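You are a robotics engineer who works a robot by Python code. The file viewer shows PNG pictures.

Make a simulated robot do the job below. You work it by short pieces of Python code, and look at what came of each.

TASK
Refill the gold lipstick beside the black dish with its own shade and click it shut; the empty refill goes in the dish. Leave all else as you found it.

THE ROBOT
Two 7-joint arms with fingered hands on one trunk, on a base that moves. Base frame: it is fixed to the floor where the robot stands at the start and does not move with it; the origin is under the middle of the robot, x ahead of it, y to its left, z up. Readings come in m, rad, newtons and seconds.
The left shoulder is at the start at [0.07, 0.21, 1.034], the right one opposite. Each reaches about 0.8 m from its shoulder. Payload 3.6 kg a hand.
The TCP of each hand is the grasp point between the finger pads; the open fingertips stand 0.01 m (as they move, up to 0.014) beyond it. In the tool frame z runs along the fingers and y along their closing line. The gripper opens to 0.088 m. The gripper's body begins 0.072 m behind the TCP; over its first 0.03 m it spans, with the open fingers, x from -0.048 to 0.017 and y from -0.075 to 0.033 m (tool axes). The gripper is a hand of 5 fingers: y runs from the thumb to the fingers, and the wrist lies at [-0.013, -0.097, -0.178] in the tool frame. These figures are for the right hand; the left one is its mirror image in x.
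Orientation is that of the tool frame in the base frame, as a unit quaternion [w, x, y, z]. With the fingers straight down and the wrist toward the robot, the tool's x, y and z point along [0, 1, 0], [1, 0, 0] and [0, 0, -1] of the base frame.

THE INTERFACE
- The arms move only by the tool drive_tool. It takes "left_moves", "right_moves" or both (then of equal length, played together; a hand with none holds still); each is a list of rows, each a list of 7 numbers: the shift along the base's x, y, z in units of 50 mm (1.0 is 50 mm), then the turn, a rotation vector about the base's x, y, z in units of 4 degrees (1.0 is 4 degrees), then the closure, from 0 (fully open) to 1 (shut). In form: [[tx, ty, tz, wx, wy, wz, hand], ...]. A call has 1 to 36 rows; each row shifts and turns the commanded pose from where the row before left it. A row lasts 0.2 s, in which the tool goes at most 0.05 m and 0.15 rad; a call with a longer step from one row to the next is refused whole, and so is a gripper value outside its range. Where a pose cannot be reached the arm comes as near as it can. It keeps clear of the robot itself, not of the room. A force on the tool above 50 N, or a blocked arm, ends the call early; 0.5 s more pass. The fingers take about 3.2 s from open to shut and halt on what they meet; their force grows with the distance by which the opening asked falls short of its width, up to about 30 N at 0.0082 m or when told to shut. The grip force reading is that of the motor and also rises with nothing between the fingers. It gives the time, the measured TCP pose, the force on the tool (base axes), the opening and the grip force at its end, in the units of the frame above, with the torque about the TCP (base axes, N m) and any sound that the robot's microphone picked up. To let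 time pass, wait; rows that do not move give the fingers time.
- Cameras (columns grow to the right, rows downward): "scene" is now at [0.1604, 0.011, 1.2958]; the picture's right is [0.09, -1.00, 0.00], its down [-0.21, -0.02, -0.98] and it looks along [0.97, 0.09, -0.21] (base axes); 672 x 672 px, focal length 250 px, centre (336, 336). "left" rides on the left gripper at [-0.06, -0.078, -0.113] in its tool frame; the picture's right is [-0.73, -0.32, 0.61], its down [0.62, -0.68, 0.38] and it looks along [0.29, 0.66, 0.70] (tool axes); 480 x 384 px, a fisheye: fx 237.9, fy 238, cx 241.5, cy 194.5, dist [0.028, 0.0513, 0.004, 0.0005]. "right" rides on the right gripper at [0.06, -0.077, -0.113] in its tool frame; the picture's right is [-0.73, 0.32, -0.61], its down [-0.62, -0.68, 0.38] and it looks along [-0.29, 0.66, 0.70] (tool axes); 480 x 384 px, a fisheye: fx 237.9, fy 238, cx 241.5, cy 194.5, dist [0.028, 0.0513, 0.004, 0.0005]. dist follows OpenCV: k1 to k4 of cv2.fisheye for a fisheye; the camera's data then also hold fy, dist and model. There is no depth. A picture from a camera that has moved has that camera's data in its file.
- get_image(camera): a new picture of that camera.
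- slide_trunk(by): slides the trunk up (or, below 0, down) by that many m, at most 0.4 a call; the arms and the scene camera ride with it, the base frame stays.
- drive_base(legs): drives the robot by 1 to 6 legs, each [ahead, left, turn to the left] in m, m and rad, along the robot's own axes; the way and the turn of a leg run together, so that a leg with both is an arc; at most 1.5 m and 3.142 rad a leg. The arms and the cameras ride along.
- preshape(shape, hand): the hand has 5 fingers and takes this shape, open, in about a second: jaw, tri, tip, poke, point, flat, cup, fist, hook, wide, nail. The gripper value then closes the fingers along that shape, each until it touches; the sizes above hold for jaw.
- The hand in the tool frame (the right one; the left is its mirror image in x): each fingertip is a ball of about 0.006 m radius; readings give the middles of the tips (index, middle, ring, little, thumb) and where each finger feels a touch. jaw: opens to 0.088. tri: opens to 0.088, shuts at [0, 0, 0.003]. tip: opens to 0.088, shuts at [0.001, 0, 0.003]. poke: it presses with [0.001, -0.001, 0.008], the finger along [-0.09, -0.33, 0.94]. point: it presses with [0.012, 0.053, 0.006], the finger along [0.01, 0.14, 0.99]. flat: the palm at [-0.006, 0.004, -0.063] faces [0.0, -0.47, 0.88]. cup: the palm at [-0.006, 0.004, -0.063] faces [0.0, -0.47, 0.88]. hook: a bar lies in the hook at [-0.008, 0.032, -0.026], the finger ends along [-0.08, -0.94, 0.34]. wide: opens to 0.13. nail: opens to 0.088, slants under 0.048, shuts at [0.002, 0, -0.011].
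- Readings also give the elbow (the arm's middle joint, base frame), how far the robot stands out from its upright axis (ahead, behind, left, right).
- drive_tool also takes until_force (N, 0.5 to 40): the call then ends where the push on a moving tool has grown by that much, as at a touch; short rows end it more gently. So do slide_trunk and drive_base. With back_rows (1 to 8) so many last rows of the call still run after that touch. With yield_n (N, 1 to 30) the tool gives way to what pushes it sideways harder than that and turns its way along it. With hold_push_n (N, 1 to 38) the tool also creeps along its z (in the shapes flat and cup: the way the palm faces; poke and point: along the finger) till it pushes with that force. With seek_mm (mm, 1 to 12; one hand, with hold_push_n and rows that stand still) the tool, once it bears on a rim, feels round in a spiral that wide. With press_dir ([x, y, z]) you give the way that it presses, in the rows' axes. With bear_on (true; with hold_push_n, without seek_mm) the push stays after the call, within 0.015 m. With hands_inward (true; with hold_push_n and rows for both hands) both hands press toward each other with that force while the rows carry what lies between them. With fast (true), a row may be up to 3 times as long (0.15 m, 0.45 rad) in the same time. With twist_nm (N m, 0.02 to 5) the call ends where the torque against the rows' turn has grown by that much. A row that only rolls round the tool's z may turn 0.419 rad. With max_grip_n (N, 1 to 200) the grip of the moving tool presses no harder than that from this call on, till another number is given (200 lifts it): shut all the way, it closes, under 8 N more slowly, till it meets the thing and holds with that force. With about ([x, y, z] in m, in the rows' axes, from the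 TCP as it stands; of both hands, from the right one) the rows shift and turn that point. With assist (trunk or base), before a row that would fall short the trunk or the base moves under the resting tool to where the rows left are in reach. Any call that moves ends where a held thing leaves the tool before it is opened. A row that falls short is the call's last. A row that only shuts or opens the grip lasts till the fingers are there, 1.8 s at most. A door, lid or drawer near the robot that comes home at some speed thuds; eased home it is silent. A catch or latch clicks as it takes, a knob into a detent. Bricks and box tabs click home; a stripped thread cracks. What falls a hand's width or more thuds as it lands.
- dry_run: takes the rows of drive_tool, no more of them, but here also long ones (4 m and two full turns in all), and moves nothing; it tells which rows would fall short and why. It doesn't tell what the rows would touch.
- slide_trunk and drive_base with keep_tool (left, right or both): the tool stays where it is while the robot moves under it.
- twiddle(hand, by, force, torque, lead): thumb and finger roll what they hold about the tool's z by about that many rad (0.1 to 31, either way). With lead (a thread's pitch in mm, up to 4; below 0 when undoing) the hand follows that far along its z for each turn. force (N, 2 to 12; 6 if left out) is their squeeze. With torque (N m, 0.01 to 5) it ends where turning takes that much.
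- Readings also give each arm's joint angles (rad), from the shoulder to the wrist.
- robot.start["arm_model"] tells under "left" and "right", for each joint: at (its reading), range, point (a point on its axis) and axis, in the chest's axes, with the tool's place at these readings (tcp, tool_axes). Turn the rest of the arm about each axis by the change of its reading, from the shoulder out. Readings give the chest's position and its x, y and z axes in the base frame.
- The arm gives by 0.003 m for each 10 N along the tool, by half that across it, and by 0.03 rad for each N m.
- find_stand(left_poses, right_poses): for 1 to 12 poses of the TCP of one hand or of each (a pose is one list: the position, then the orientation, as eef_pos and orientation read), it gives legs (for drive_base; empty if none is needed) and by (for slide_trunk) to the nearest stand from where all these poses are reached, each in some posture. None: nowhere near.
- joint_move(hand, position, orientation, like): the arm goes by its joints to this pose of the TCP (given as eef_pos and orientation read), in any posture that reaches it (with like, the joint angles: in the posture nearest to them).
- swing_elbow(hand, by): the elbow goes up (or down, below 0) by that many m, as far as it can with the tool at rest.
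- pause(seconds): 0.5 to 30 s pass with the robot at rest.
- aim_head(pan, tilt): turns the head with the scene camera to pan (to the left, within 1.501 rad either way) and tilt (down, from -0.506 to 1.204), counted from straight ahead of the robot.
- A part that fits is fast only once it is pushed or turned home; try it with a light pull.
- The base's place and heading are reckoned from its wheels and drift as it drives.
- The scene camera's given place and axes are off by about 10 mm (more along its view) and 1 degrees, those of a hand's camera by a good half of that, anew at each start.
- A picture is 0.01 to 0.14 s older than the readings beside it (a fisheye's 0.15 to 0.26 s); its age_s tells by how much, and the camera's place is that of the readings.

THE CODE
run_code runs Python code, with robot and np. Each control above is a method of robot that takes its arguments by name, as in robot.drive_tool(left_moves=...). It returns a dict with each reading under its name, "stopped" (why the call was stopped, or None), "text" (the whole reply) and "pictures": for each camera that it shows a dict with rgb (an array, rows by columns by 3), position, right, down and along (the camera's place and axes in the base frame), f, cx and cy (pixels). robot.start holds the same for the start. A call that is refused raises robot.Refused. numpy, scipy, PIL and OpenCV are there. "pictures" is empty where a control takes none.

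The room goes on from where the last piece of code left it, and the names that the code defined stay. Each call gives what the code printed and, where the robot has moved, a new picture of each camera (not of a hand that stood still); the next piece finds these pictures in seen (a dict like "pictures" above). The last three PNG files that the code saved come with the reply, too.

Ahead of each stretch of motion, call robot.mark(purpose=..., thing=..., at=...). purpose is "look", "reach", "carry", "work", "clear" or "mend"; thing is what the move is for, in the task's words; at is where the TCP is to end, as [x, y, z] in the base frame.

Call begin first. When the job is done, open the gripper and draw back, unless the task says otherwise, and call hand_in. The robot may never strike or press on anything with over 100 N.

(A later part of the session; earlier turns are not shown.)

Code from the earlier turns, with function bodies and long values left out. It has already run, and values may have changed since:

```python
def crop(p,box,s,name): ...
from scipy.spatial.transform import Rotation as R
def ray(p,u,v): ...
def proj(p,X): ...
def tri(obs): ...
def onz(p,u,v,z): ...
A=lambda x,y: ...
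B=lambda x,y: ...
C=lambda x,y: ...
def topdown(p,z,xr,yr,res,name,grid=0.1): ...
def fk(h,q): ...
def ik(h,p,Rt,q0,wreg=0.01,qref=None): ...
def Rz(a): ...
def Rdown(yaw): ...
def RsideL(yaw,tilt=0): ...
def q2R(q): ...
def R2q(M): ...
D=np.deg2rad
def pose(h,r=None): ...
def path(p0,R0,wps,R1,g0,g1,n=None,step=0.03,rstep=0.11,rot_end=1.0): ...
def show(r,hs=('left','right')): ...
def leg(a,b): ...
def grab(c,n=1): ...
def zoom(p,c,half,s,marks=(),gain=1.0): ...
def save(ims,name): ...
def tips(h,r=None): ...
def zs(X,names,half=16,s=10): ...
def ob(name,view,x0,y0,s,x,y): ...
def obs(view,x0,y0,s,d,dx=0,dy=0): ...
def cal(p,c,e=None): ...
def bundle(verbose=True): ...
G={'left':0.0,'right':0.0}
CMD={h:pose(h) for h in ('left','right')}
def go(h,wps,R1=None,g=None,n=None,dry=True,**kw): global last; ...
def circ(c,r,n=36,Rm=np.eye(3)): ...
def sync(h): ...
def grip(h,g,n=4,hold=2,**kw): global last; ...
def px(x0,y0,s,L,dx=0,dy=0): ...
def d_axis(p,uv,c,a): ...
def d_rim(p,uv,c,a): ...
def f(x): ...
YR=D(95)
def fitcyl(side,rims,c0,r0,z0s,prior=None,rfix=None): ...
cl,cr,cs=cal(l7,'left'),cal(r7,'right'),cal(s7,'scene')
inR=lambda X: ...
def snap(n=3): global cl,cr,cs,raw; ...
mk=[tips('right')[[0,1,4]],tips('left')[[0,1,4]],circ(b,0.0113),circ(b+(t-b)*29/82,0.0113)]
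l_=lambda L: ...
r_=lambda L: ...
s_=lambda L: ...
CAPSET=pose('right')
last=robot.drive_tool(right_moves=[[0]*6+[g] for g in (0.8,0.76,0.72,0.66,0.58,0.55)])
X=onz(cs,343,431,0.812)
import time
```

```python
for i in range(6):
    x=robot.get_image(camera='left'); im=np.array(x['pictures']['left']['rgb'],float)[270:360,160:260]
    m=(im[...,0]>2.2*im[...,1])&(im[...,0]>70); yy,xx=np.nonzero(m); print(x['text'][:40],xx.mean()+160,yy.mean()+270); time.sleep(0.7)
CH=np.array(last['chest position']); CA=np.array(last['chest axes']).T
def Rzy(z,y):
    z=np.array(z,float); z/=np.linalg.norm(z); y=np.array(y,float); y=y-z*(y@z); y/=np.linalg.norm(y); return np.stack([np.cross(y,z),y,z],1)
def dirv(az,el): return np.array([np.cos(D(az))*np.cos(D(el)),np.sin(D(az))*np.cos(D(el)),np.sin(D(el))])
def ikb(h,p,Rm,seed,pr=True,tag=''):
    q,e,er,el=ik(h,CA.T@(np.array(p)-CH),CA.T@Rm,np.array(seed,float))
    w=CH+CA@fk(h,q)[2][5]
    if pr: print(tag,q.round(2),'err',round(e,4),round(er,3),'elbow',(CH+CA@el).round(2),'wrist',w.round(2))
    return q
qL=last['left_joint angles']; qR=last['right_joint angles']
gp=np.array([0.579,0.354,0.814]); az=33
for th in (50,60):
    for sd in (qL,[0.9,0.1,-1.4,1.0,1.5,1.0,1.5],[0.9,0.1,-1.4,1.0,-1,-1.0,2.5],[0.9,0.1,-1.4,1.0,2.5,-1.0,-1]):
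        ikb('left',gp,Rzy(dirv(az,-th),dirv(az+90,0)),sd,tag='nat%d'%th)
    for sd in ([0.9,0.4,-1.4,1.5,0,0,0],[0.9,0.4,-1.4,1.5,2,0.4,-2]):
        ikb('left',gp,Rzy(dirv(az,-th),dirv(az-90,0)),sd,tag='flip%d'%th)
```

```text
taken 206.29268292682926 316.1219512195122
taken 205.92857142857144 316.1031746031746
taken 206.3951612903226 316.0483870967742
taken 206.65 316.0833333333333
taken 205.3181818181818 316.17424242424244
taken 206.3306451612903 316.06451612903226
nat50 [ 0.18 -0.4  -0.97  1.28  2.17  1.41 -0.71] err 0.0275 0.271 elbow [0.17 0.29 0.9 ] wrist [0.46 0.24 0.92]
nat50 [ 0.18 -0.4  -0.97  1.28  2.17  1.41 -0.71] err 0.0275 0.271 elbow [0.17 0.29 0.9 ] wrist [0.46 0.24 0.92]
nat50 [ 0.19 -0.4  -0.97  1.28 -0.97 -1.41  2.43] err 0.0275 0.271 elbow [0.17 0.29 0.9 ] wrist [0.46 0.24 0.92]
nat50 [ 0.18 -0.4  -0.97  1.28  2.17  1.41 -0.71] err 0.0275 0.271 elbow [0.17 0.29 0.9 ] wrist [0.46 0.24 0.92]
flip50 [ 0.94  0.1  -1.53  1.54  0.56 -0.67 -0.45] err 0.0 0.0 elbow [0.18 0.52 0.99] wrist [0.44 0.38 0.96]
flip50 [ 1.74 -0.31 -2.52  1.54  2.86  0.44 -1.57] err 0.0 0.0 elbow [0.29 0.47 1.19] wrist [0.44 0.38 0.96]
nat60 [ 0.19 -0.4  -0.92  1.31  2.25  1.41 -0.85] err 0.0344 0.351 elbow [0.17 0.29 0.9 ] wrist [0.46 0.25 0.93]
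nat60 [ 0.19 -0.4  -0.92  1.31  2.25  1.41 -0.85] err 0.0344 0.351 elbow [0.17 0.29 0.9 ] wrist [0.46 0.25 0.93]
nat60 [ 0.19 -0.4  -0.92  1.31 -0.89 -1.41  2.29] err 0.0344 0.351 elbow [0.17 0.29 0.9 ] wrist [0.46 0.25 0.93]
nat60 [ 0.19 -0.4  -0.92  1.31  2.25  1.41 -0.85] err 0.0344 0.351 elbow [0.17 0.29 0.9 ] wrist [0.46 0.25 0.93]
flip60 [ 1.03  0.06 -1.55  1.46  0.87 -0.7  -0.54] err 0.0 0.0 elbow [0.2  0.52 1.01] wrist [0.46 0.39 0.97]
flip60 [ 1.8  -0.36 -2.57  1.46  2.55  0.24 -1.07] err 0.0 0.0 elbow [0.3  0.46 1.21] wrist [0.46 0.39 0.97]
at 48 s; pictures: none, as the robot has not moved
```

```python
snap(3)
save([zoom(cs,(342,430),19,12,[],1.2),zoom(cl,(205,316),38,6,[],1.4),zoom(cr,(213,93),38,6,[],1.2)],'a.png')
def frames(az,el,aL,aR):
    a=dirv(az,el); e=dirv(az+90,0); n=np.cross(a,e)
    return a,Rzy(a,np.cos(D(aL))*n+np.sin(D(aL))*e),Rzy(-a,np.cos(D(aR))*n+np.sin(D(aR))*e)
qf=ikb('left',gp,Rzy(dirv(az,-45),dirv(az-90,0)),[0.9,0.4,-1.4,1.5,0,0,0],tag='pick')
Wn=np.array([0.53,0.43,0.92])
for az_,el_,aL,aR in [(-30,30,180,70),(-30,30,-150,90),(-30,25,-90,0),(-30,35,135,45),(-45,30,180,80)]:
    a,RLw,RRw=frames(az_,el_,aL,aR); print(az_,el_,aL,aR)
    RLp=RLw@R.from_rotvec([0,-D(45),0]).as_matrix()
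    print('  turn from pick',np.degrees(np.linalg.norm(R.from_matrix(RLp@Rzy(dirv(az,-45),dirv(az-90,0)).T).as_rotvec())).round(),' right from down',np.degrees(np.linalg.norm(R.from_matrix(RRw@Rdown(YR).T).as_rotvec())).round(), 'a in tool',(a@RLp).round(2))
    q=ikb('left',Wn,RLp,qf+[0,0,0,0,-0.7,0,-0.7],tag='  Lpre'); ikb('left',Wn,RLw,q,tag='  Lw')
    q=ikb('right',Wn+0.04*a,RRw,[1.9,1.0,-1.95,2.18,1.36,-0.74,0.48],tag='  Rw'); ikb('right',Wn+0.12*a,RRw,q,tag='  Rw+')
```

```text
origin 323 411 scale 12
origin 167 278 scale 6
origin 175 55 scale 6
pick [ 0.87  0.11 -1.5   1.57  0.41 -0.66 -0.45] err 0.0 0.0 elbow [0.17 0.51 0.97] wrist [0.43 0.37 0.95]
-30 30 180 70
  turn from pick 95.0  right from down 62.0 a in tool [ 0.71 -0.    0.71]
  Lpre [ 0.65  0.38 -1.37  1.93 -0.37 -0.74 -1.64] err 0.0 0.0 elbow [0.08 0.53 0.94] wrist [0.33 0.39 0.95]
  Lw [ 0.7   0.47 -1.22  1.62 -0.9   0.34 -1.46] err 0.0 0.0 elbow [0.06 0.55 0.96] wrist [0.35 0.52 0.92]
  Rw [ 0.98  1.14 -1.4   1.77 -0.21  0.48  2.32] err 0.0 0.0 elbow [ 0.63 -0.02  1.09] wrist [0.67 0.25 0.99]
  Rw+ [ 0.89  1.23 -1.16  1.67 -0.35  0.71  2.5 ] err 0.0 0.0 elbow [ 0.62 -0.05  1.1 ] wrist [0.73 0.21 1.03]
-30 30 -150 90
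  turn from pick 77.0  right from down 69.0 a in tool [0.71 0.   0.71]
  Lpre [ 1.22  0.5  -1.76  1.93  0.2  -0.38 -1.28] err 0.0 0.0 elbow [0.1  0.61 1.07] wrist [0.34 0.46 0.99]
  Lw [ 0.8   0.41 -1.25  1.39 -0.59  0.77 -1.29] err 0.0 0.0 elbow [0.09 0.56 0.97] wrist [0.38 0.56 0.91]
  Rw [ 0.49  1.05 -0.71  1.89  1.84 -0.59  0.39] err 0.0 0.0 elbow [ 0.6  -0.04  1.03] wrist [0.65 0.25 1.02]
  Rw+ [ 0.47  1.13 -0.53  1.79  2.06 -0.77  0.24] err 0.0 0.0 elbow [ 0.6  -0.06  1.05] wrist [0.71 0.21 1.06]
-30 25 -90 0
  turn from pick 67.0  right from down 83.0 a in tool [0.71 0.   0.71]
  Lpre [ 1.17  0.32 -1.5   1.22 -0.56  1.11  0.15] err 0.0 0.0 elbow [0.15 0.59 1.05] wrist [0.44 0.6  0.99]
  Lw [ 0.97  0.2  -1.53  0.89 -0.    1.41 -0.77] err 0.0065 0.059 elbow [0.16 0.54 1.  ] wrist [0.42 0.59 0.87]
  Rw [ 1.01  0.82 -1.42  1.19 -0.    1.41  1.15] err 0.0059 0.054 elbow [0.62 0.07 1.05] wrist [0.73 0.31 0.93]
  Rw+ [ 1.03  0.98 -1.36  1.24  0.    1.41  1.24] err 0.0171 0.155 elbow [0.63 0.03 1.07] wrist [0.78 0.26 0.98]
-30 35 135 45
  turn from pick 126.0  right from down 56.0 a in tool [ 0.71 -0.    0.71]
  Lpre [ 0.25  0.02 -1.1   1.42 -1.82 -0.82 -1.19] err 0.0 0.0 elbow [0.09 0.39 0.88] wrist [0.38 0.33 0.83]
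  Lw [ 0.55  0.4  -1.27  1.63 -1.77 -0.3  -1.34] err 0.0 0.0 elbow [0.06 0.52 0.92] wrist [0.34 0.45 0.87]
  Rw [ 0.88  1.05 -1.23  1.62 -0.25  0.76  1.95] err 0.0 0.0 elbow [ 0.62 -0.    1.06] wrist [0.69 0.27 0.98]
  Rw+ [ 0.89  1.13 -1.09  1.54 -0.3   0.96  2.08] err 0.0 0.0 elbow [ 0.62 -0.02  1.08] wrist [0.75 0.23 1.03]
-45 30 180 80
  turn from pick 100.0  right from down 71.0 a in tool [ 0.71 -0.    0.71]
  Lpre [ 0.88  0.5  -1.55  1.9  -0.28 -0.43 -1.52] err 0.0 0.0 elbow [0.07 0.58 0.99] wrist [0.33 0.44 0.95]
  Lw [ 0.81  0.41 -1.25  1.39 -0.69  0.71 -1.65] err 0.0 0.0 elbow [0.09 0.56 0.97] wrist [0.38 0.56 0.92]
  Rw [ 1.14  1.26 -1.65  2.06  1.97  0.06  0.36] err 0.0 0.0 elbow [ 0.62 -0.05  1.12] wrist [0.61 0.22 1.  ]
  Rw+ [ 0.01  1.19 -0.19  2.05  1.89 -0.46  0.33] err 0.0 0.0 elbow [ 0.57 -0.11  1.05] wrist [0.66 0.17 1.04]
at 48 s; pictures: a.png
```

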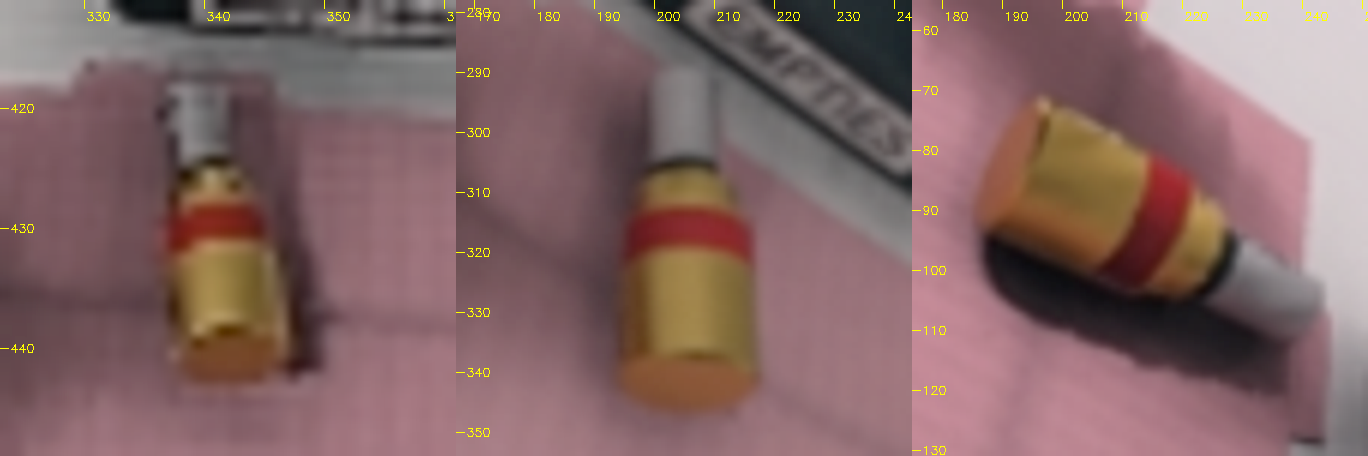

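```python
Bb,e1=tri([(cs,323+229/12,411+357/12),(cl,167+233/6,278+381/6),(cr,175+103/6,55+168/6)])
Bt,e2=tri([(cs,323+199/12,411+98/12),(cl,167+228/6,278+82/6),(cr,175+388/6,55+308/6)])
print(Bb,e1,Bt,e2,np.linalg.norm(Bt-Bb)); az=np.degrees(np.arctan2(*(Bt-Bb)[[1,0]])); print(az)
ax=dirv(az,0); RP=Rzy(dirv(az,-45),dirv(az-90,0))
gc=Bb+0.015*ax; gc[2]=(Bb[2]*3+Bt[2])/4
gp=gc-RP@[0,0.002,0.0028]+[0,0,0.0012]; print(gp)
sync('left')
robot.mark(purpose="mend",thing="gold lipstick's fallen case",at=list(gp))
go('left',[[0.535,0.36,0.89],gp-0.03*RP[:,2]],RP,0.5,n=24,rot_end=0.9)
print(last['left_elbow'])
snap(3)
mk=[tips('left')[[0,1,4]],Bb,Bt]
save([zoom(cs,proj(cs,gc),30,8,mk,1.2),zoom(cl,proj(cl,gc),60,4,mk,1.4),zoom(cr,proj(cr,gc),60,4,mk,1.2)],'a.png')
```

```text
[0.5693 0.3516 0.8132] [0.0022, 0.0017, 0.0008] [0.6203 0.3854 0.8138] [0.0019, 0.0026, 0.0007] 0.06115493289260792
33.5467825577516
[0.5791 0.3605 0.8165]
Traceback (most recent call last):
  File "code36", line 10, in <module>
    go('left',[[0.535,0.36,0.89],gp-0.03*RP[:,2]],RP,0.5,n=24,rot_end=0.9)
    ~~^^^^^^^^^^^^^^^^^^^^^^^^^^^^^^^^^^^^^^^^^^^^^^^^^^^^^^^^^^^^^^^^^^^^
  File "code16", line 12, in go
    last=robot.drive_tool(**{h+'_moves':rows},**kw); G[h]=g
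Refused: row 10 steps farther than a row can; nothing moved
at 48 s; pictures: scene
```

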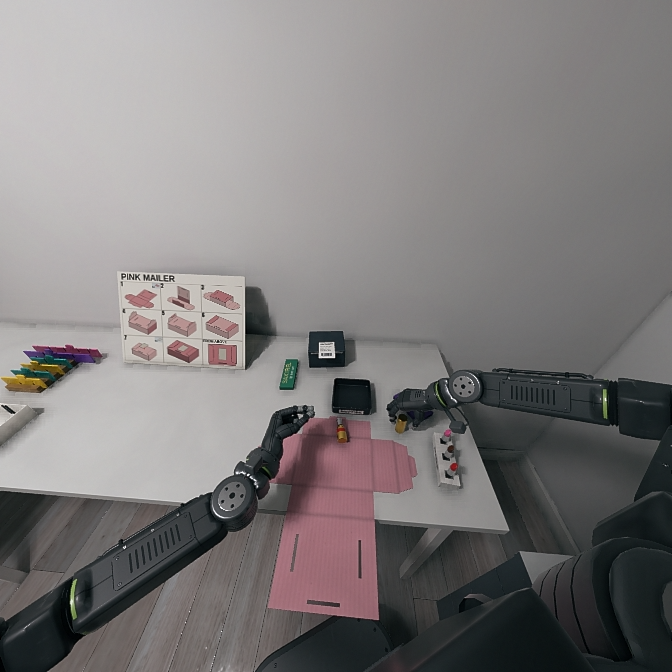

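```python
def trace(h,rows,p0=None,R0=None,every=3,seed=None):
    p,Rm=CMD[h] if p0 is None else (p0,R0); sg=1 if h=='right' else -1
    q=np.array(last[h+'_joint angles']) if seed is None else seed
    for i,r_ in enumerate(rows):
        p=p+np.array(r_[:3])*0.05; Rm=R.from_rotvec(np.array(r_[3:6])*D(4)).as_matrix()@Rm
        q=ik(h,CA.T@(p-CH),CA.T@Rm,q,qref=q)[0]
        if i%every==every-1 or i==len(rows)-1: print(i+1,p.round(3),'wrist',(p+Rm@[-0.013*sg,-0.097,-0.178]).round(3),'cam',(p+Rm@[0.06*sg,-0.078,-0.113]).round(3),q.round(2))
    return p,Rm,q
print(np.degrees(np.linalg.norm(R.from_matrix(RP@CMD['left'][1].T).as_rotvec())))
rows=path(*CMD['left'],[[0.55,0.37,0.89],gp-0.03*RP[:,2]],RP,1,0.5,n=28)
trace('left',rows); print(robot.dry_run(left_moves=rows)['text'])
```

```text
154.69152339839678
3 [0.534 0.407 0.926] wrist [0.335 0.447 0.918] cam [0.397 0.408 0.986] [ 0.77  0.47 -1.45  1.8   2.19  0.43  0.05]
6 [0.538 0.398 0.919] wrist [0.343 0.455 0.923] cam [0.4   0.395 0.978] [ 0.86  0.46 -1.53  1.77  2.14  0.38 -0.08]
9 [0.542 0.387 0.911] wrist [0.354 0.46  0.932] cam [0.404 0.382 0.968] [ 0.98  0.45 -1.64  1.75  2.14  0.34 -0.27]
12 [0.547 0.377 0.9  ] wrist [0.367 0.46  0.946] cam [0.407 0.369 0.954] [ 1.14  0.4  -1.78  1.74  2.23  0.33 -0.54]
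15 [0.551 0.369 0.888] wrist [0.38  0.451 0.961] cam [0.41  0.359 0.938] [ 1.32  0.32 -1.95  1.73  2.38  0.35 -0.84]
18 [0.554 0.362 0.875] wrist [0.392 0.434 0.974] cam [0.412 0.352 0.92 ] [ 1.48  0.2  -2.11  1.73  2.55  0.4  -1.15]
21 [0.557 0.356 0.862] wrist [0.401 0.412 0.98 ] cam [0.413 0.348 0.904] [ 1.6   0.06 -2.24  1.73  2.73  0.46 -1.43]
24 [0.559 0.352 0.85 ] wrist [0.407 0.389 0.979] cam [0.415 0.346 0.889] [ 1.69 -0.08 -2.34  1.72  2.86  0.53 -1.64]
27 [0.561 0.349 0.84 ] wrist [0.41  0.37  0.974] cam [0.416 0.346 0.878] [ 1.84 -0.32 -2.53  1.71  2.86  0.62 -1.5 ]
28 [0.561 0.349 0.838] wrist [0.411 0.365 0.973] cam [0.416 0.346 0.875] [ 1.86 -0.37 -2.57  1.71  2.86  0.63 -1.49]
every row is in reach
left fingertips at the last pose, as now bent (base frame): [[0.562, 0.343, 0.83], [0.567, 0.352, 0.843], [0.541, 0.342, 0.888], [0.543, 0.345, 0.898], [0.561, 0.348, 0.837]]
at 48 s; pictures: scene
```

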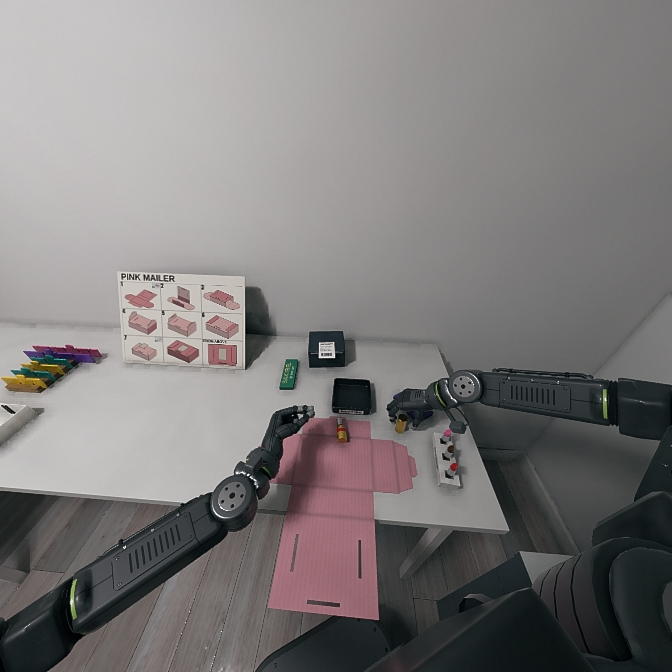

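```python
pre=gp-0.07*RP[:,2]
q0=np.array(last['left_joint angles']); q1=ikb('left',pre,RP,qf)
ok=True
for s in np.linspace(0,1,9):
    p,RR,pts=fk('left',q0+(q1-q0)*s); p=CH+CA@p; RR=CA@RR; cam=p+RR@[-0.06,-0.078,-0.113]
    print(p.round(3),'cam',cam.round(3),'elbow',(CH+CA@pts[3]).round(2),'wrist',(CH+CA@pts[5]).round(2))
    ok&=p[2]>0.85 and cam[2]>0.86 and np.linalg.norm(p[:2]-[0.67,0.26])>0.1
print(ok)
if ok:
    robot.mark(purpose="mend",thing="gold lipstick's fallen case",at=list(gp))
    last=robot.joint_move(hand='left',position=[float(v) for v in pre],orientation=[float(v) for v in R2q(RP)],like=[float(v) for v in q1]); show(last,('left',)); print(last['left_elbow'])
    sync('left')
    if last['stopped'] is None: go('left',[gp-0.03*RP[:,2]],RP,0.5,n=8)
    snap(3)
    mk=[tips('left')[[0,1,4]],Bb,Bt]
    save([zoom(cs,proj(cs,gc),30,8,mk,1.2),zoom(cl,proj(cl,gc),60,4,mk,1.4),zoom(cr,proj(cr,gc),60,4,mk,1.2)],'a.png')
```

```text
[ 0.93  0.19 -1.51  1.87  0.36 -0.87 -0.3 ] err 0.0 0.0 elbow [0.16 0.54 0.99] wrist [0.39 0.35 1.  ]
[0.531 0.412 0.933] cam [0.393 0.415 0.993] elbow [0.06 0.55 0.96] wrist [0.33 0.44 0.92]
[0.529 0.357 0.951] cam [0.387 0.374 0.998] elbow [0.07 0.55 0.96] wrist [0.34 0.43 0.93]
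[0.519 0.308 0.951] cam [0.378 0.339 0.992] elbow [0.09 0.55 0.96] wrist [0.35 0.42 0.94]
[0.508 0.272 0.936] cam [0.37  0.312 0.977] elbow [0.1  0.55 0.96] wrist [0.36 0.41 0.95]
[0.501 0.254 0.911] cam [0.364 0.297 0.956] elbow [0.11 0.54 0.97] wrist [0.36 0.4  0.96]
[0.5   0.253 0.885] cam [0.364 0.293 0.934] elbow [0.13 0.54 0.97] wrist [0.37 0.38 0.97]
[0.507 0.269 0.865] cam [0.369 0.299 0.915] elbow [0.14 0.54 0.98] wrist [0.38 0.37 0.98]
[0.521 0.297 0.857] cam [0.379 0.313 0.904] elbow [0.15 0.54 0.98] wrist [0.38 0.36 0.99]
[0.538 0.333 0.866] cam [0.393 0.331 0.904] elbow [0.16 0.54 0.99] wrist [0.39 0.35 1.  ]
True
stopped None t 50.0
left [0.5387, 0.3335, 0.8671] [-0.111, 0.884, 0.267, 0.366] F [-0.7, 0.8, 0.4] T [-0.02, 0.01, -0.04] w 0.0001 gf 2.9 q [0.911, 0.183, -1.503, 1.873, 0.349, -0.887, -0.307]
   tips [[-0.0086, 0.005, 0.0041], [0.0079, -0.0004, 0.0033], [0.0216, -0.0052, -0.0515], [0.0309, -0.0053, -0.0563], [-0.0016, -0.0022, 0.002]]
[0.1611, 0.5361, 0.9815]
stopped None t 52.3
left [0.5613, 0.349, 0.8372] [-0.112, 0.885, 0.265, 0.366] F [-0.5, 0.1, 0.7] T [0.02, -0.05, 0.01] w 0.0431 gf 0.1 q [0.906, 0.154, -1.52, 1.712, 0.365, -0.761, -0.353]
   tips [[-0.0074, 0.0288, 0.0037], [0.007, 0.0277, 0.0033], [0.0215, -0.0067, -0.0468], [0.0306, -0.0056, -0.053], [0.0009, -0.0293, 0.0027]]
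   left joints allow a turn about the tool's z of : [1.92, -1.047]
   err [-0.0001  0.0002 -0.0006] [ 0.0036  0.0022 -0.0019]
origin 312 405 scale 8
origin 207 186 scale 4
origin 144 28 scale 4
at 52 s; pictures: scene, left, a.png
```

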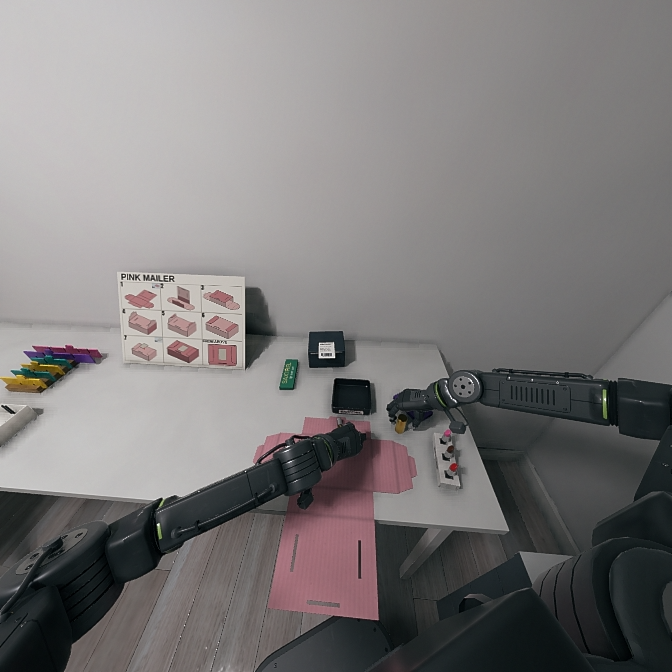

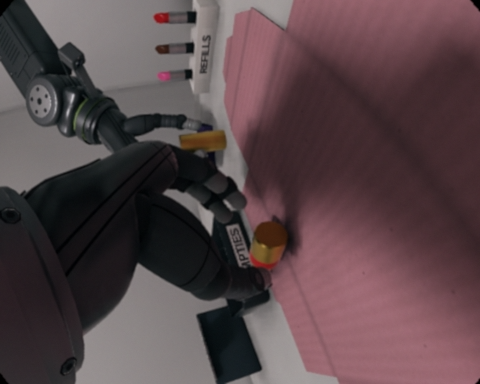

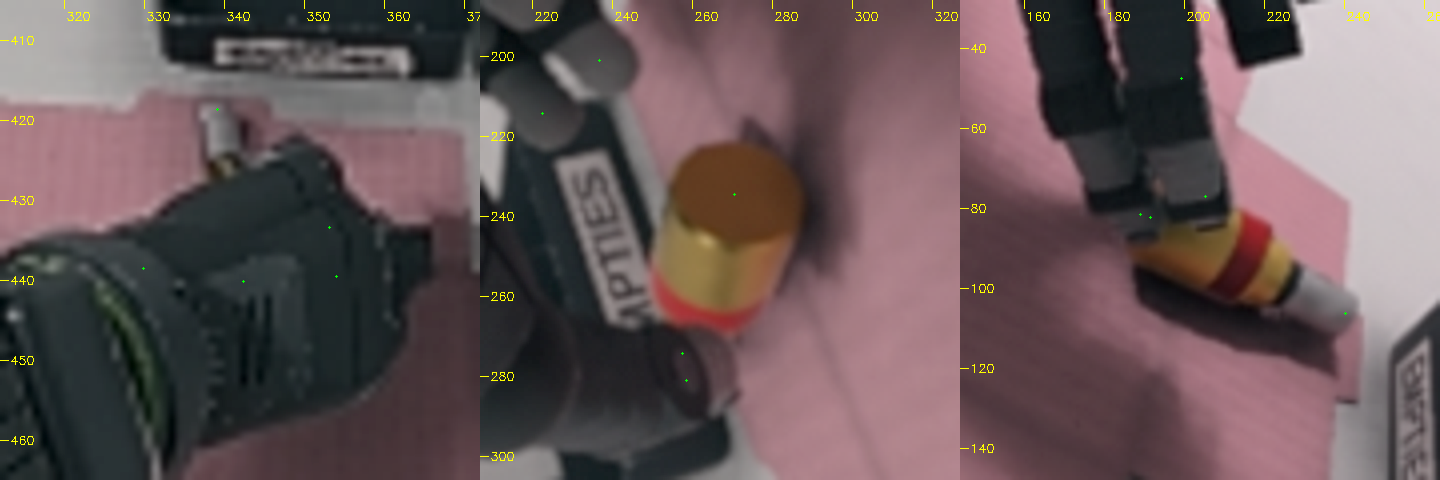

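```python
l8=raw['left']; r8=raw['right']; s8=raw['scene']
robot.mark(purpose="mend",thing="gold lipstick's fallen case",at=list(gp))
go('left',[gp],RP,0.56,n=6,until_force=4)
if last['stopped'] is None:
    last=robot.drive_tool(left_moves=[[0]*6+[g] for g in (0.62,0.67,0.71,0.75,0.8,0.9,1,1)],max_grip_n=9); G['left']=1.0; show(last,('left',))
snap(3)
mk=[tips('left')[[0,1,4]],Bb,Bt]
save([zoom(cl,proj(cl,gc),45,8,mk,1.6),zoom(cr,proj(cr,gc),45,8,mk,1.3)],'a.png')
```

```text
stopped None t 54.0
left [0.5776, 0.3594, 0.8169] [-0.112, 0.885, 0.266, 0.365] F [-0.5, 0.4, 0.7] T [-0.03, 0.0, 0.04] w 0.0386 gf 0.0 q [0.908, 0.124, -1.532, 1.587, 0.393, -0.665, -0.389]
   tips [[-0.0067, 0.0252, 0.0034], [0.0069, 0.0257, 0.0035], [0.0215, -0.0067, -0.0468], [0.0299, -0.0069, -0.052], [0.0001, -0.0262, 0.0036]]
   left_touch : [[-0.0113, 0.0269, 0.0102], None, None, None, None]
   left joints allow a turn about the tool's z of : [1.745, -0.873]
   err [-0.0015 -0.0011  0.0004] [0.0024 0.0038 0.0001]
stopped None t 56.0
left [0.5776, 0.3598, 0.8165] [-0.113, 0.884, 0.267, 0.366] F [-0.3, -0.2, 0.6] T [-0.03, -0.02, -0.01] w 0.0239 gf 6.9 q [0.908, 0.124, -1.532, 1.585, 0.391, -0.665, -0.389]
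   tips [[-0.0077, 0.0174, 0.0032], [0.0062, 0.017, 0.0035], [0.021, -0.0036, -0.0551], [0.0313, -0.0054, -0.0592], [-0.0008, -0.0144, 0.0014]]
   left_mean force : [0.02, -0.2, 0.95]
   left_touch : [[-0.0066, 0.0149, 0.0047], [0.0063, 0.0131, 0.0039], None, None, [-0.001, -0.0103, 0.0009]]
   right_mean force : [0.24, 0.06, -0.03]
   left joints allow a turn about the tool's z of : [1.745, -0.873]
origin 197 192 scale 8
origin 160 43 scale 8
at 56 s; pictures: scene, left, a.png
```

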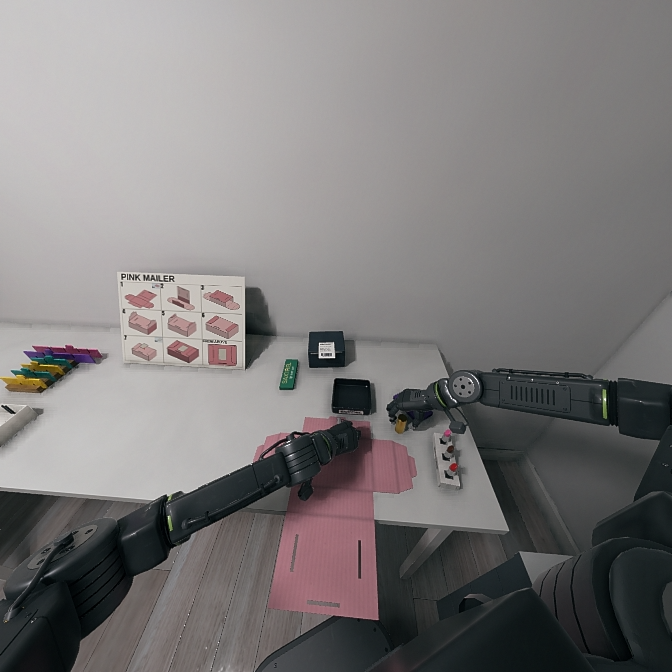

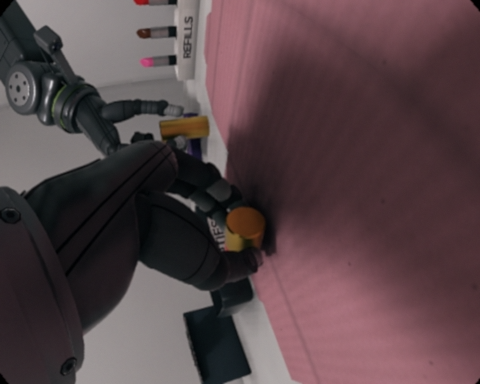

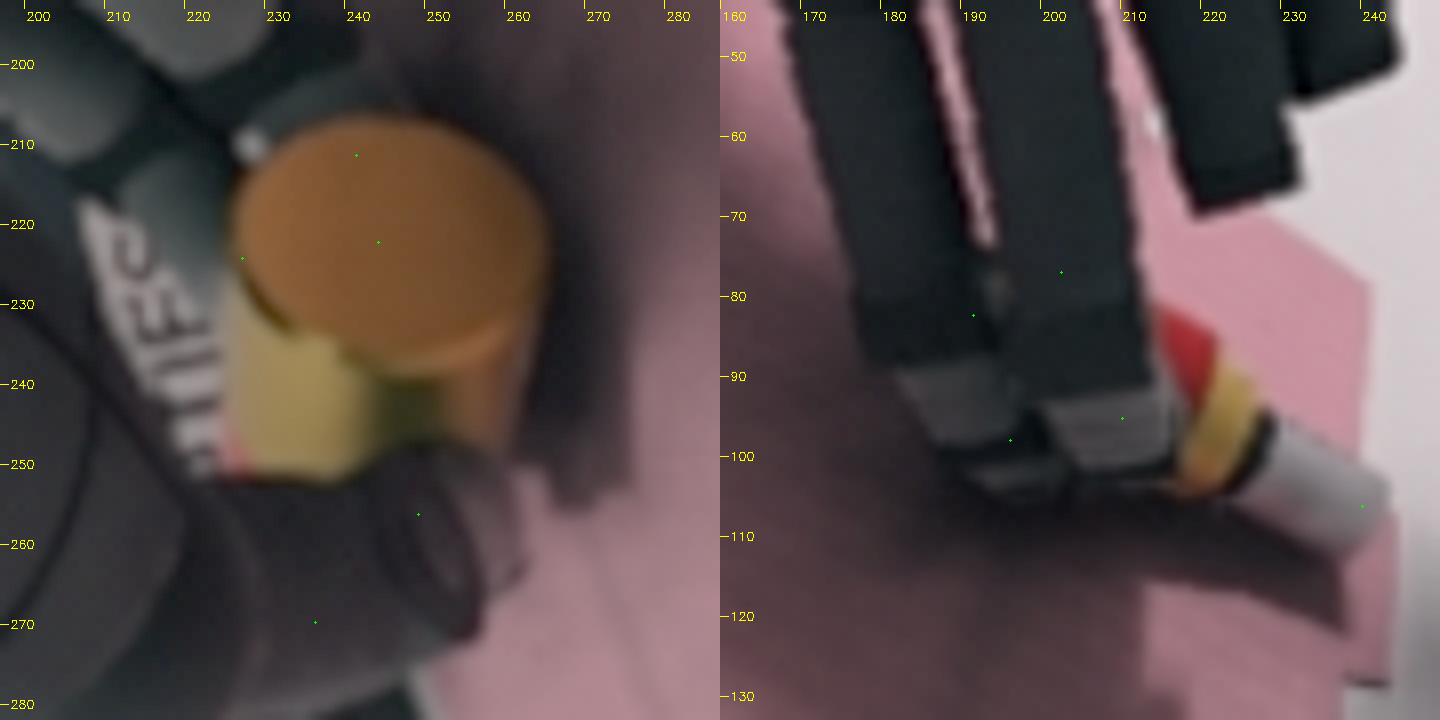

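```python
l9=raw['left']
def slerp_path(h,segs):
    p,Rm=CMD[h]; g=G[h]; rows=[]
    for wps,R1,g1,n in segs:
        R1=Rm if R1 is None else R1
        rows+=path(p,Rm,wps,R1,g,g1,n=n); p,Rm,g=np.array(wps[-1],float),R1,g1
    return rows,g
def both(sL,sR,run=True,**kw):
    global last
    rl,gl=slerp_path('left',sL); rr,gr=slerp_path('right',sR)
    d=robot.dry_run(left_moves=rl,right_moves=rr)
    if not d['text'].startswith('every row') or not run: print('NOT RUN',d['text']); return rl,rr
    last=robot.drive_tool(left_moves=rl,right_moves=rr,**kw); G['left'],G['right']=gl,gr; show(last); sync('left'); sync('right'); return rl,rr
sync('left'); sync('right')
aW,RLw,RRw=frames(-30,33,180,85); Wn=np.array([0.535,0.425,0.915])
RLp=RLw@R.from_rotvec([0,-D(45),0]).as_matrix()
pl=CMD['left'][0]; pr=CMD['right'][0]
sL=[([pl+[-0.003,0,0.03]],None,1,5),([[0.555,0.39,0.89],Wn],RLp,1,17)]
sR=[([pr+[0,0,0.035]],None,0.56,5),([[0.655,0.28,0.93],Wn+0.085*aW],RRw,0.56,17)]
rl,rr=both(sL,sR,run=False); trace('left',rl); trace('right',rr)
print(np.abs(np.linalg.norm(np.array(rl)[:,3:6],axis=1)).max()*D(4))
```

```text
NOT RUN every row is in reach
left fingertips at the last pose, as now bent (base frame): [[0.545, 0.428, 0.898], [0.547, 0.415, 0.903], [0.489, 0.39, 0.904], [0.487, 0.38, 0.908], [0.53, 0.431, 0.926]]
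right fingertips at the last pose, as now bent (base frame): [[0.6, 0.411, 0.965], [0.608, 0.407, 0.954], [0.64, 0.36, 0.968], [0.648, 0.355, 0.962], [0.585, 0.371, 0.957]]
3 [0.576 0.36  0.835] wrist [0.425 0.375 0.971] cam [0.431 0.357 0.873] [ 0.94  0.13 -1.53  1.63  0.42 -0.71 -0.38]
6 [0.573 0.361 0.85 ] wrist [0.421 0.372 0.984] cam [0.428 0.358 0.885] [ 0.97  0.14 -1.54  1.68  0.4  -0.75 -0.38]
9 [0.568 0.369 0.863] wrist [0.408 0.359 0.988] cam [0.421 0.368 0.889] [ 1.01  0.15 -1.6   1.75  0.25 -0.83 -0.43]
12 [0.561 0.38  0.879] wrist [0.389 0.349 0.984] cam [0.412 0.386 0.894] [ 1.05  0.18 -1.68  1.82  0.07 -0.91 -0.55]
15 [0.552 0.394 0.894] wrist [0.369 0.349 0.97 ] cam [0.403 0.411 0.899] [ 1.08  0.21 -1.77  1.87 -0.14 -0.96 -0.69]
18 [0.544 0.409 0.906] wrist [0.352 0.361 0.952] cam [0.396 0.438 0.906] [ 1.12  0.26 -1.86  1.89 -0.34 -0.97 -0.82]
21 [0.537 0.422 0.913] wrist [0.339 0.379 0.936] cam [0.392 0.46  0.912] [ 1.15  0.3  -1.94  1.89 -0.5  -0.96 -0.9 ]
22 [0.535 0.425 0.915] wrist [0.337 0.383 0.933] cam [0.391 0.465 0.914] [ 1.16  0.31 -1.96  1.89 -0.54 -0.96 -0.91]
3 [0.671 0.231 0.857] wrist [0.693 0.126 1.029] cam [0.619 0.143 0.966] [ 1.6   1.54 -2.06  1.93  1.87 -0.52 -0.7 ]
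6 [0.671 0.235 0.877] wrist [0.697 0.128 1.048] cam [0.62  0.146 0.987] [ 1.62  1.55 -2.02  1.95  1.9  -0.58 -0.66]
9 [0.665 0.253 0.905] wrist [0.708 0.139 1.067] cam [0.625 0.164 1.019] [ 1.65  1.53 -1.98  1.91  2.05 -0.65 -0.61]
12 [0.654 0.281 0.931] wrist [0.717 0.155 1.077] cam [0.629 0.19  1.047] [ 1.66  1.47 -1.96  1.87  2.24 -0.66 -0.53]
15 [0.639 0.316 0.947] wrist [0.718 0.176 1.072] cam [0.629 0.221 1.062] [ 1.63  1.4  -1.94  1.84  2.43 -0.61 -0.46]
18 [0.619 0.352 0.958] wrist [0.707 0.2   1.059] cam [0.623 0.253 1.069] [ 1.57  1.33 -1.92  1.83  2.62 -0.52 -0.41]
21 [0.601 0.382 0.961] wrist [0.692 0.221 1.044] cam [0.615 0.279 1.068] [ 1.5   1.27 -1.88  1.83  2.79 -0.43 -0.42]
22 [0.597 0.389 0.961] wrist [0.688 0.226 1.04 ] cam [0.612 0.285 1.067] [ 1.47  1.25 -1.87  1.83  2.83 -0.41 -0.43]
0.1203202692759255
at 56 s; pictures: scene
```

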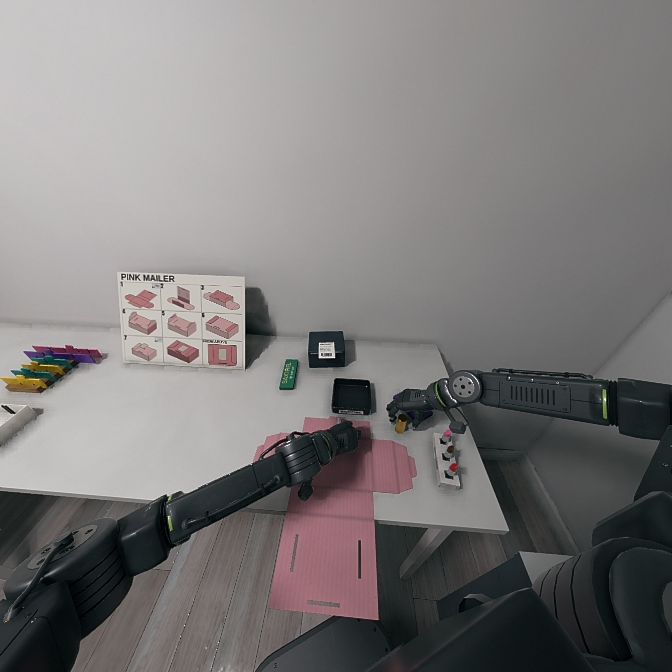

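```python
sL=[([pl+[-0.003,0,0.03]],None,1,7),([[0.555,0.39,0.89],Wn],RLp,1,17)]
sR=[([pr+[0,0.002,0.001]],None,0.56,2),([pr+[0,0.002,0.035]],None,0.56,5),([[0.655,0.28,0.93],Wn+0.085*aW],RRw,0.6,17)]
robot.mark(purpose="mend",thing="gold lipstick's case, brought up to the other hand",at=list(Wn))
both(sL,sR); print(last['left_elbow'],last['right_elbow'])
snap(3)
def view3(X,mk=(),name='a.png',h=55,s=6):
    mk=list(mk)+[tips('left')[[0,1,4]],tips('right')[[0,1,4]]]
    save([zoom(cl,proj(cl,X),h,s,mk,1.4),zoom(cr,proj(cr,X),h,s,mk,1.2)],name)
view3(Wn+0.02*aW,[Wn+np.outer([-0.012,0,0.05],aW)])
save([zoom(cs,proj(cs,Wn+0.03*aW),30,14,[],1.2)],'b.png')
```

```text
stopped None t 61.4
left [0.5356, 0.4259, 0.9139] [-0.563, 0.515, -0.213, 0.61] F [0.9, -0.1, -0.2] T [-0.01, -0.01, 0.0] w 0.0205 gf 9.2 q [1.178, 0.298, -1.974, 1.892, -0.529, -0.972, -0.897]
   tips [[-0.0082, 0.0175, 0.0036], [0.007, 0.0162, 0.0028], [0.021, -0.0036, -0.0551], [0.0313, -0.0054, -0.0592], [-0.002, -0.0142, 0.002]]
right [0.5982, 0.3884, 0.9606] [-0.453, 0.19, 0.86, 0.142] F [-0.4, 0.1, 0.2] T [-0.01, 0.0, 0.01] w 0.0344 gf 0.0 q [1.375, 1.269, -1.745, 1.84, 2.724, -0.429, -0.347]
   tips [[0.0078, 0.0234, 0.0043], [-0.0065, 0.0223, 0.0034], [-0.0207, -0.0052, -0.0468], [-0.0313, -0.0064, -0.0517], [-0.0004, -0.0254, 0.003]]
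   left_touch : [[-0.0072, 0.0143, 0.0029], [0.0053, 0.0115, 0.0038], None, None, [-0.0003, -0.0099, 0.0023]]
   left joints allow a turn about the tool's z of : [0.524, -0.698]
   right joints allow a turn about the tool's z of : [2.269, -1.222]
[0.1508, 0.5812, 1.0412] [0.6282, -0.0417, 1.1424]
origin 180 202 scale 6
origin 133 198 scale 6
origin 287 375 scale 14
at 61 s; pictures: scene, right, left, a.png, b.png
```

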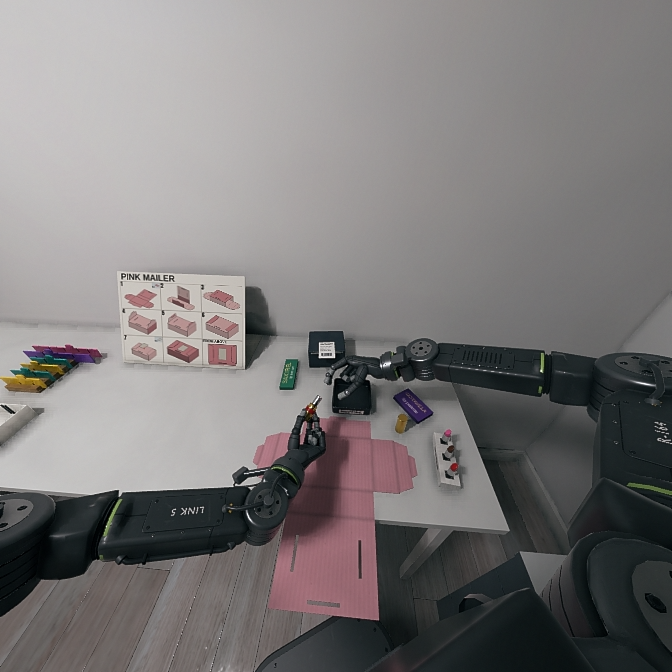

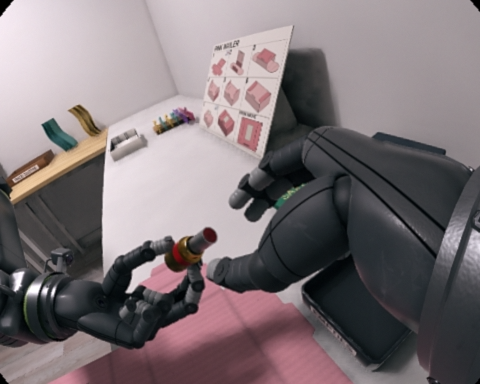

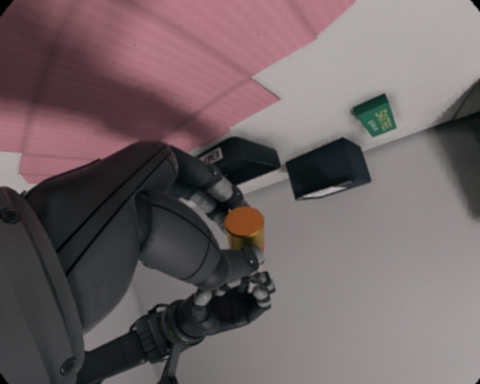

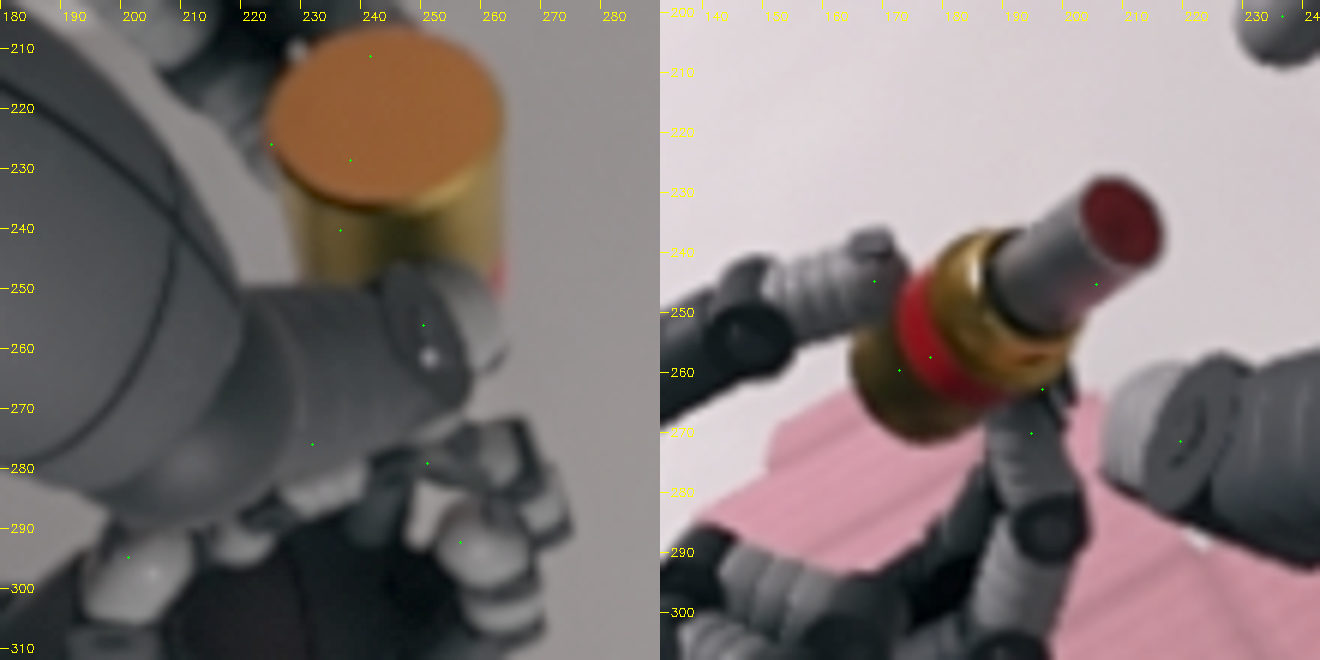

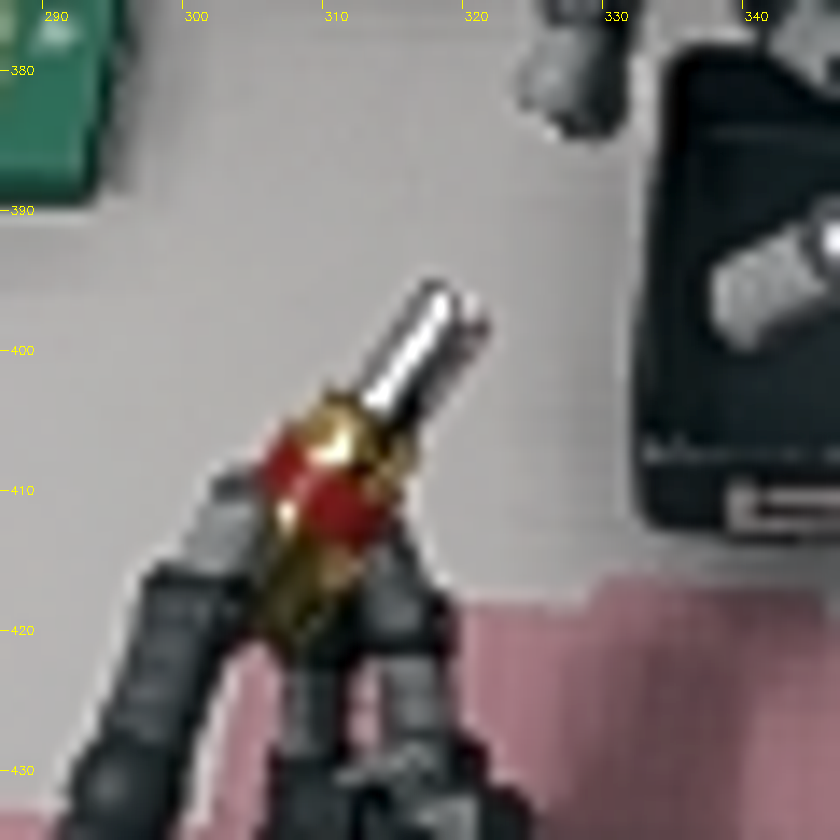

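```python
T,e1=tri([(cr,133+462/6,198+222/6),(cs,287+461/14,375+305/14)])
Bm,e2=tri([(cl,180+385/6,202+116/6),(cr,133+258/6,198+372/6)])
pL,RLn=pose('left'); pR,RRn=pose('right')
ac=(T-Bm)/np.linalg.norm(T-Bm)
print(T,e1,Bm,e2,np.linalg.norm(T-Bm),ac,aW)
print('in left: bottom',(Bm-pL)@RLn,'axis',ac@RLn,np.degrees(np.arctan2(*(ac@RLn)[[0,2]])))
print('in right: top',(T-pR)@RRn,'axis',ac@RRn)
for t_ in tips('left')[[0,1,4]]: print('along',(t_-Bm)@ac,'radial',np.linalg.norm(np.cross(t_-Bm,ac)))
```

```text
[0.5737 0.4149 0.9399] [0.0008, 0.0008] [0.5273 0.4335 0.9047] [0.0008, 0.0008] 0.06116707035853461 [ 0.7582 -0.3044  0.5766] [ 0.7263 -0.4193  0.5446]
in left: bottom [-0.0118  0.0018 -0.0083] axis [ 0.625  -0.0461  0.7793] 38.728313240483146
in right: top [0.0007 0.0109 0.0401] axis [ 0.0269  0.1163 -0.9929]
along 0.010803495983017327 radial 0.016849824992670397
along 0.019739397985912507 radial 0.01718679420727355
along 0.01489158592520913 radial 0.01538130546358142
at 61 s; pictures: none, as the robot has not moved
```

```python
def align(u,v):
    c=np.cross(u,v); s=np.linalg.norm(c); return R.from_rotvec(c/s*np.arctan2(s,u@v)).as_matrix() if s>1e-9 else np.eye(3)
gL=(Bm+0.015*ac-pL)@RLn
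aL_=np.array([np.sin(D(36.5)),-0.046,np.cos(D(36.5))]); aL_/=np.linalg.norm(aL_)
R1=align(RLn@aL_,aW)@RLn; Gc=pL+RLn@gL
tR=Gc+(0.052-0.015)*aW-RRw@[0,0.0025,0.0028]
robot.mark(purpose="reach",thing="empty refill",at=list(tR))
both([([Gc-R1@gL],R1,1,7)],[([tR+0.02*aW,tR],RRw,0.68,7)])
snap(3); ax_=[Gc+np.outer([-0.015,0,0.046],aW)]
view3(Wn+0.02*aW,ax_); save([zoom(cs,proj(cs,Wn+0.03*aW),30,14,ax_+[tips('right')[[0,1,4]]],1.2)],'b.png')
```

```text
stopped None t 63.3
left [0.5356, 0.4261, 0.9144] [-0.545, 0.471, -0.277, 0.636] F [-1.0, 0.7, -0.4] T [0.0, -0.03, 0.01] w 0.0205 gf 8.7 q [1.227, 0.344, -2.018, 1.881, -0.616, -0.827, -0.904]
   tips [[-0.0082, 0.0175, 0.0036], [0.007, 0.0162, 0.0028], [0.021, -0.0036, -0.0551], [0.0313, -0.0054, -0.0592], [-0.002, -0.0142, 0.002]]
right [0.5659, 0.4083, 0.9358] [-0.458, 0.19, 0.856, 0.146] F [0.0, -0.7, 0.2] T [0.01, -0.02, -0.05] w 0.0274 gf 0.0 q [1.161, 1.197, -1.576, 1.876, 2.578, -0.321, -0.255]
   tips [[0.0068, 0.0201, 0.0043], [-0.0074, 0.0195, 0.0025], [-0.0207, -0.0052, -0.0468], [-0.0313, -0.0064, -0.0517], [0.0002, -0.022, 0.0032]]
   left_touch : [[-0.0071, 0.0144, 0.0037], [0.0051, 0.0118, 0.0042], None, None, [-0.0016, -0.0106, 0.0018]]
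   left joints allow a turn about the tool's z of : [0.698, -0.524]
   right joints allow a turn about the tool's z of : [0.175, -1.396]
origin 186 201 scale 6
origin 162 190 scale 6
origin 287 375 scale 14
at 63 s; pictures: scene, right, left, a.png, b.png
```

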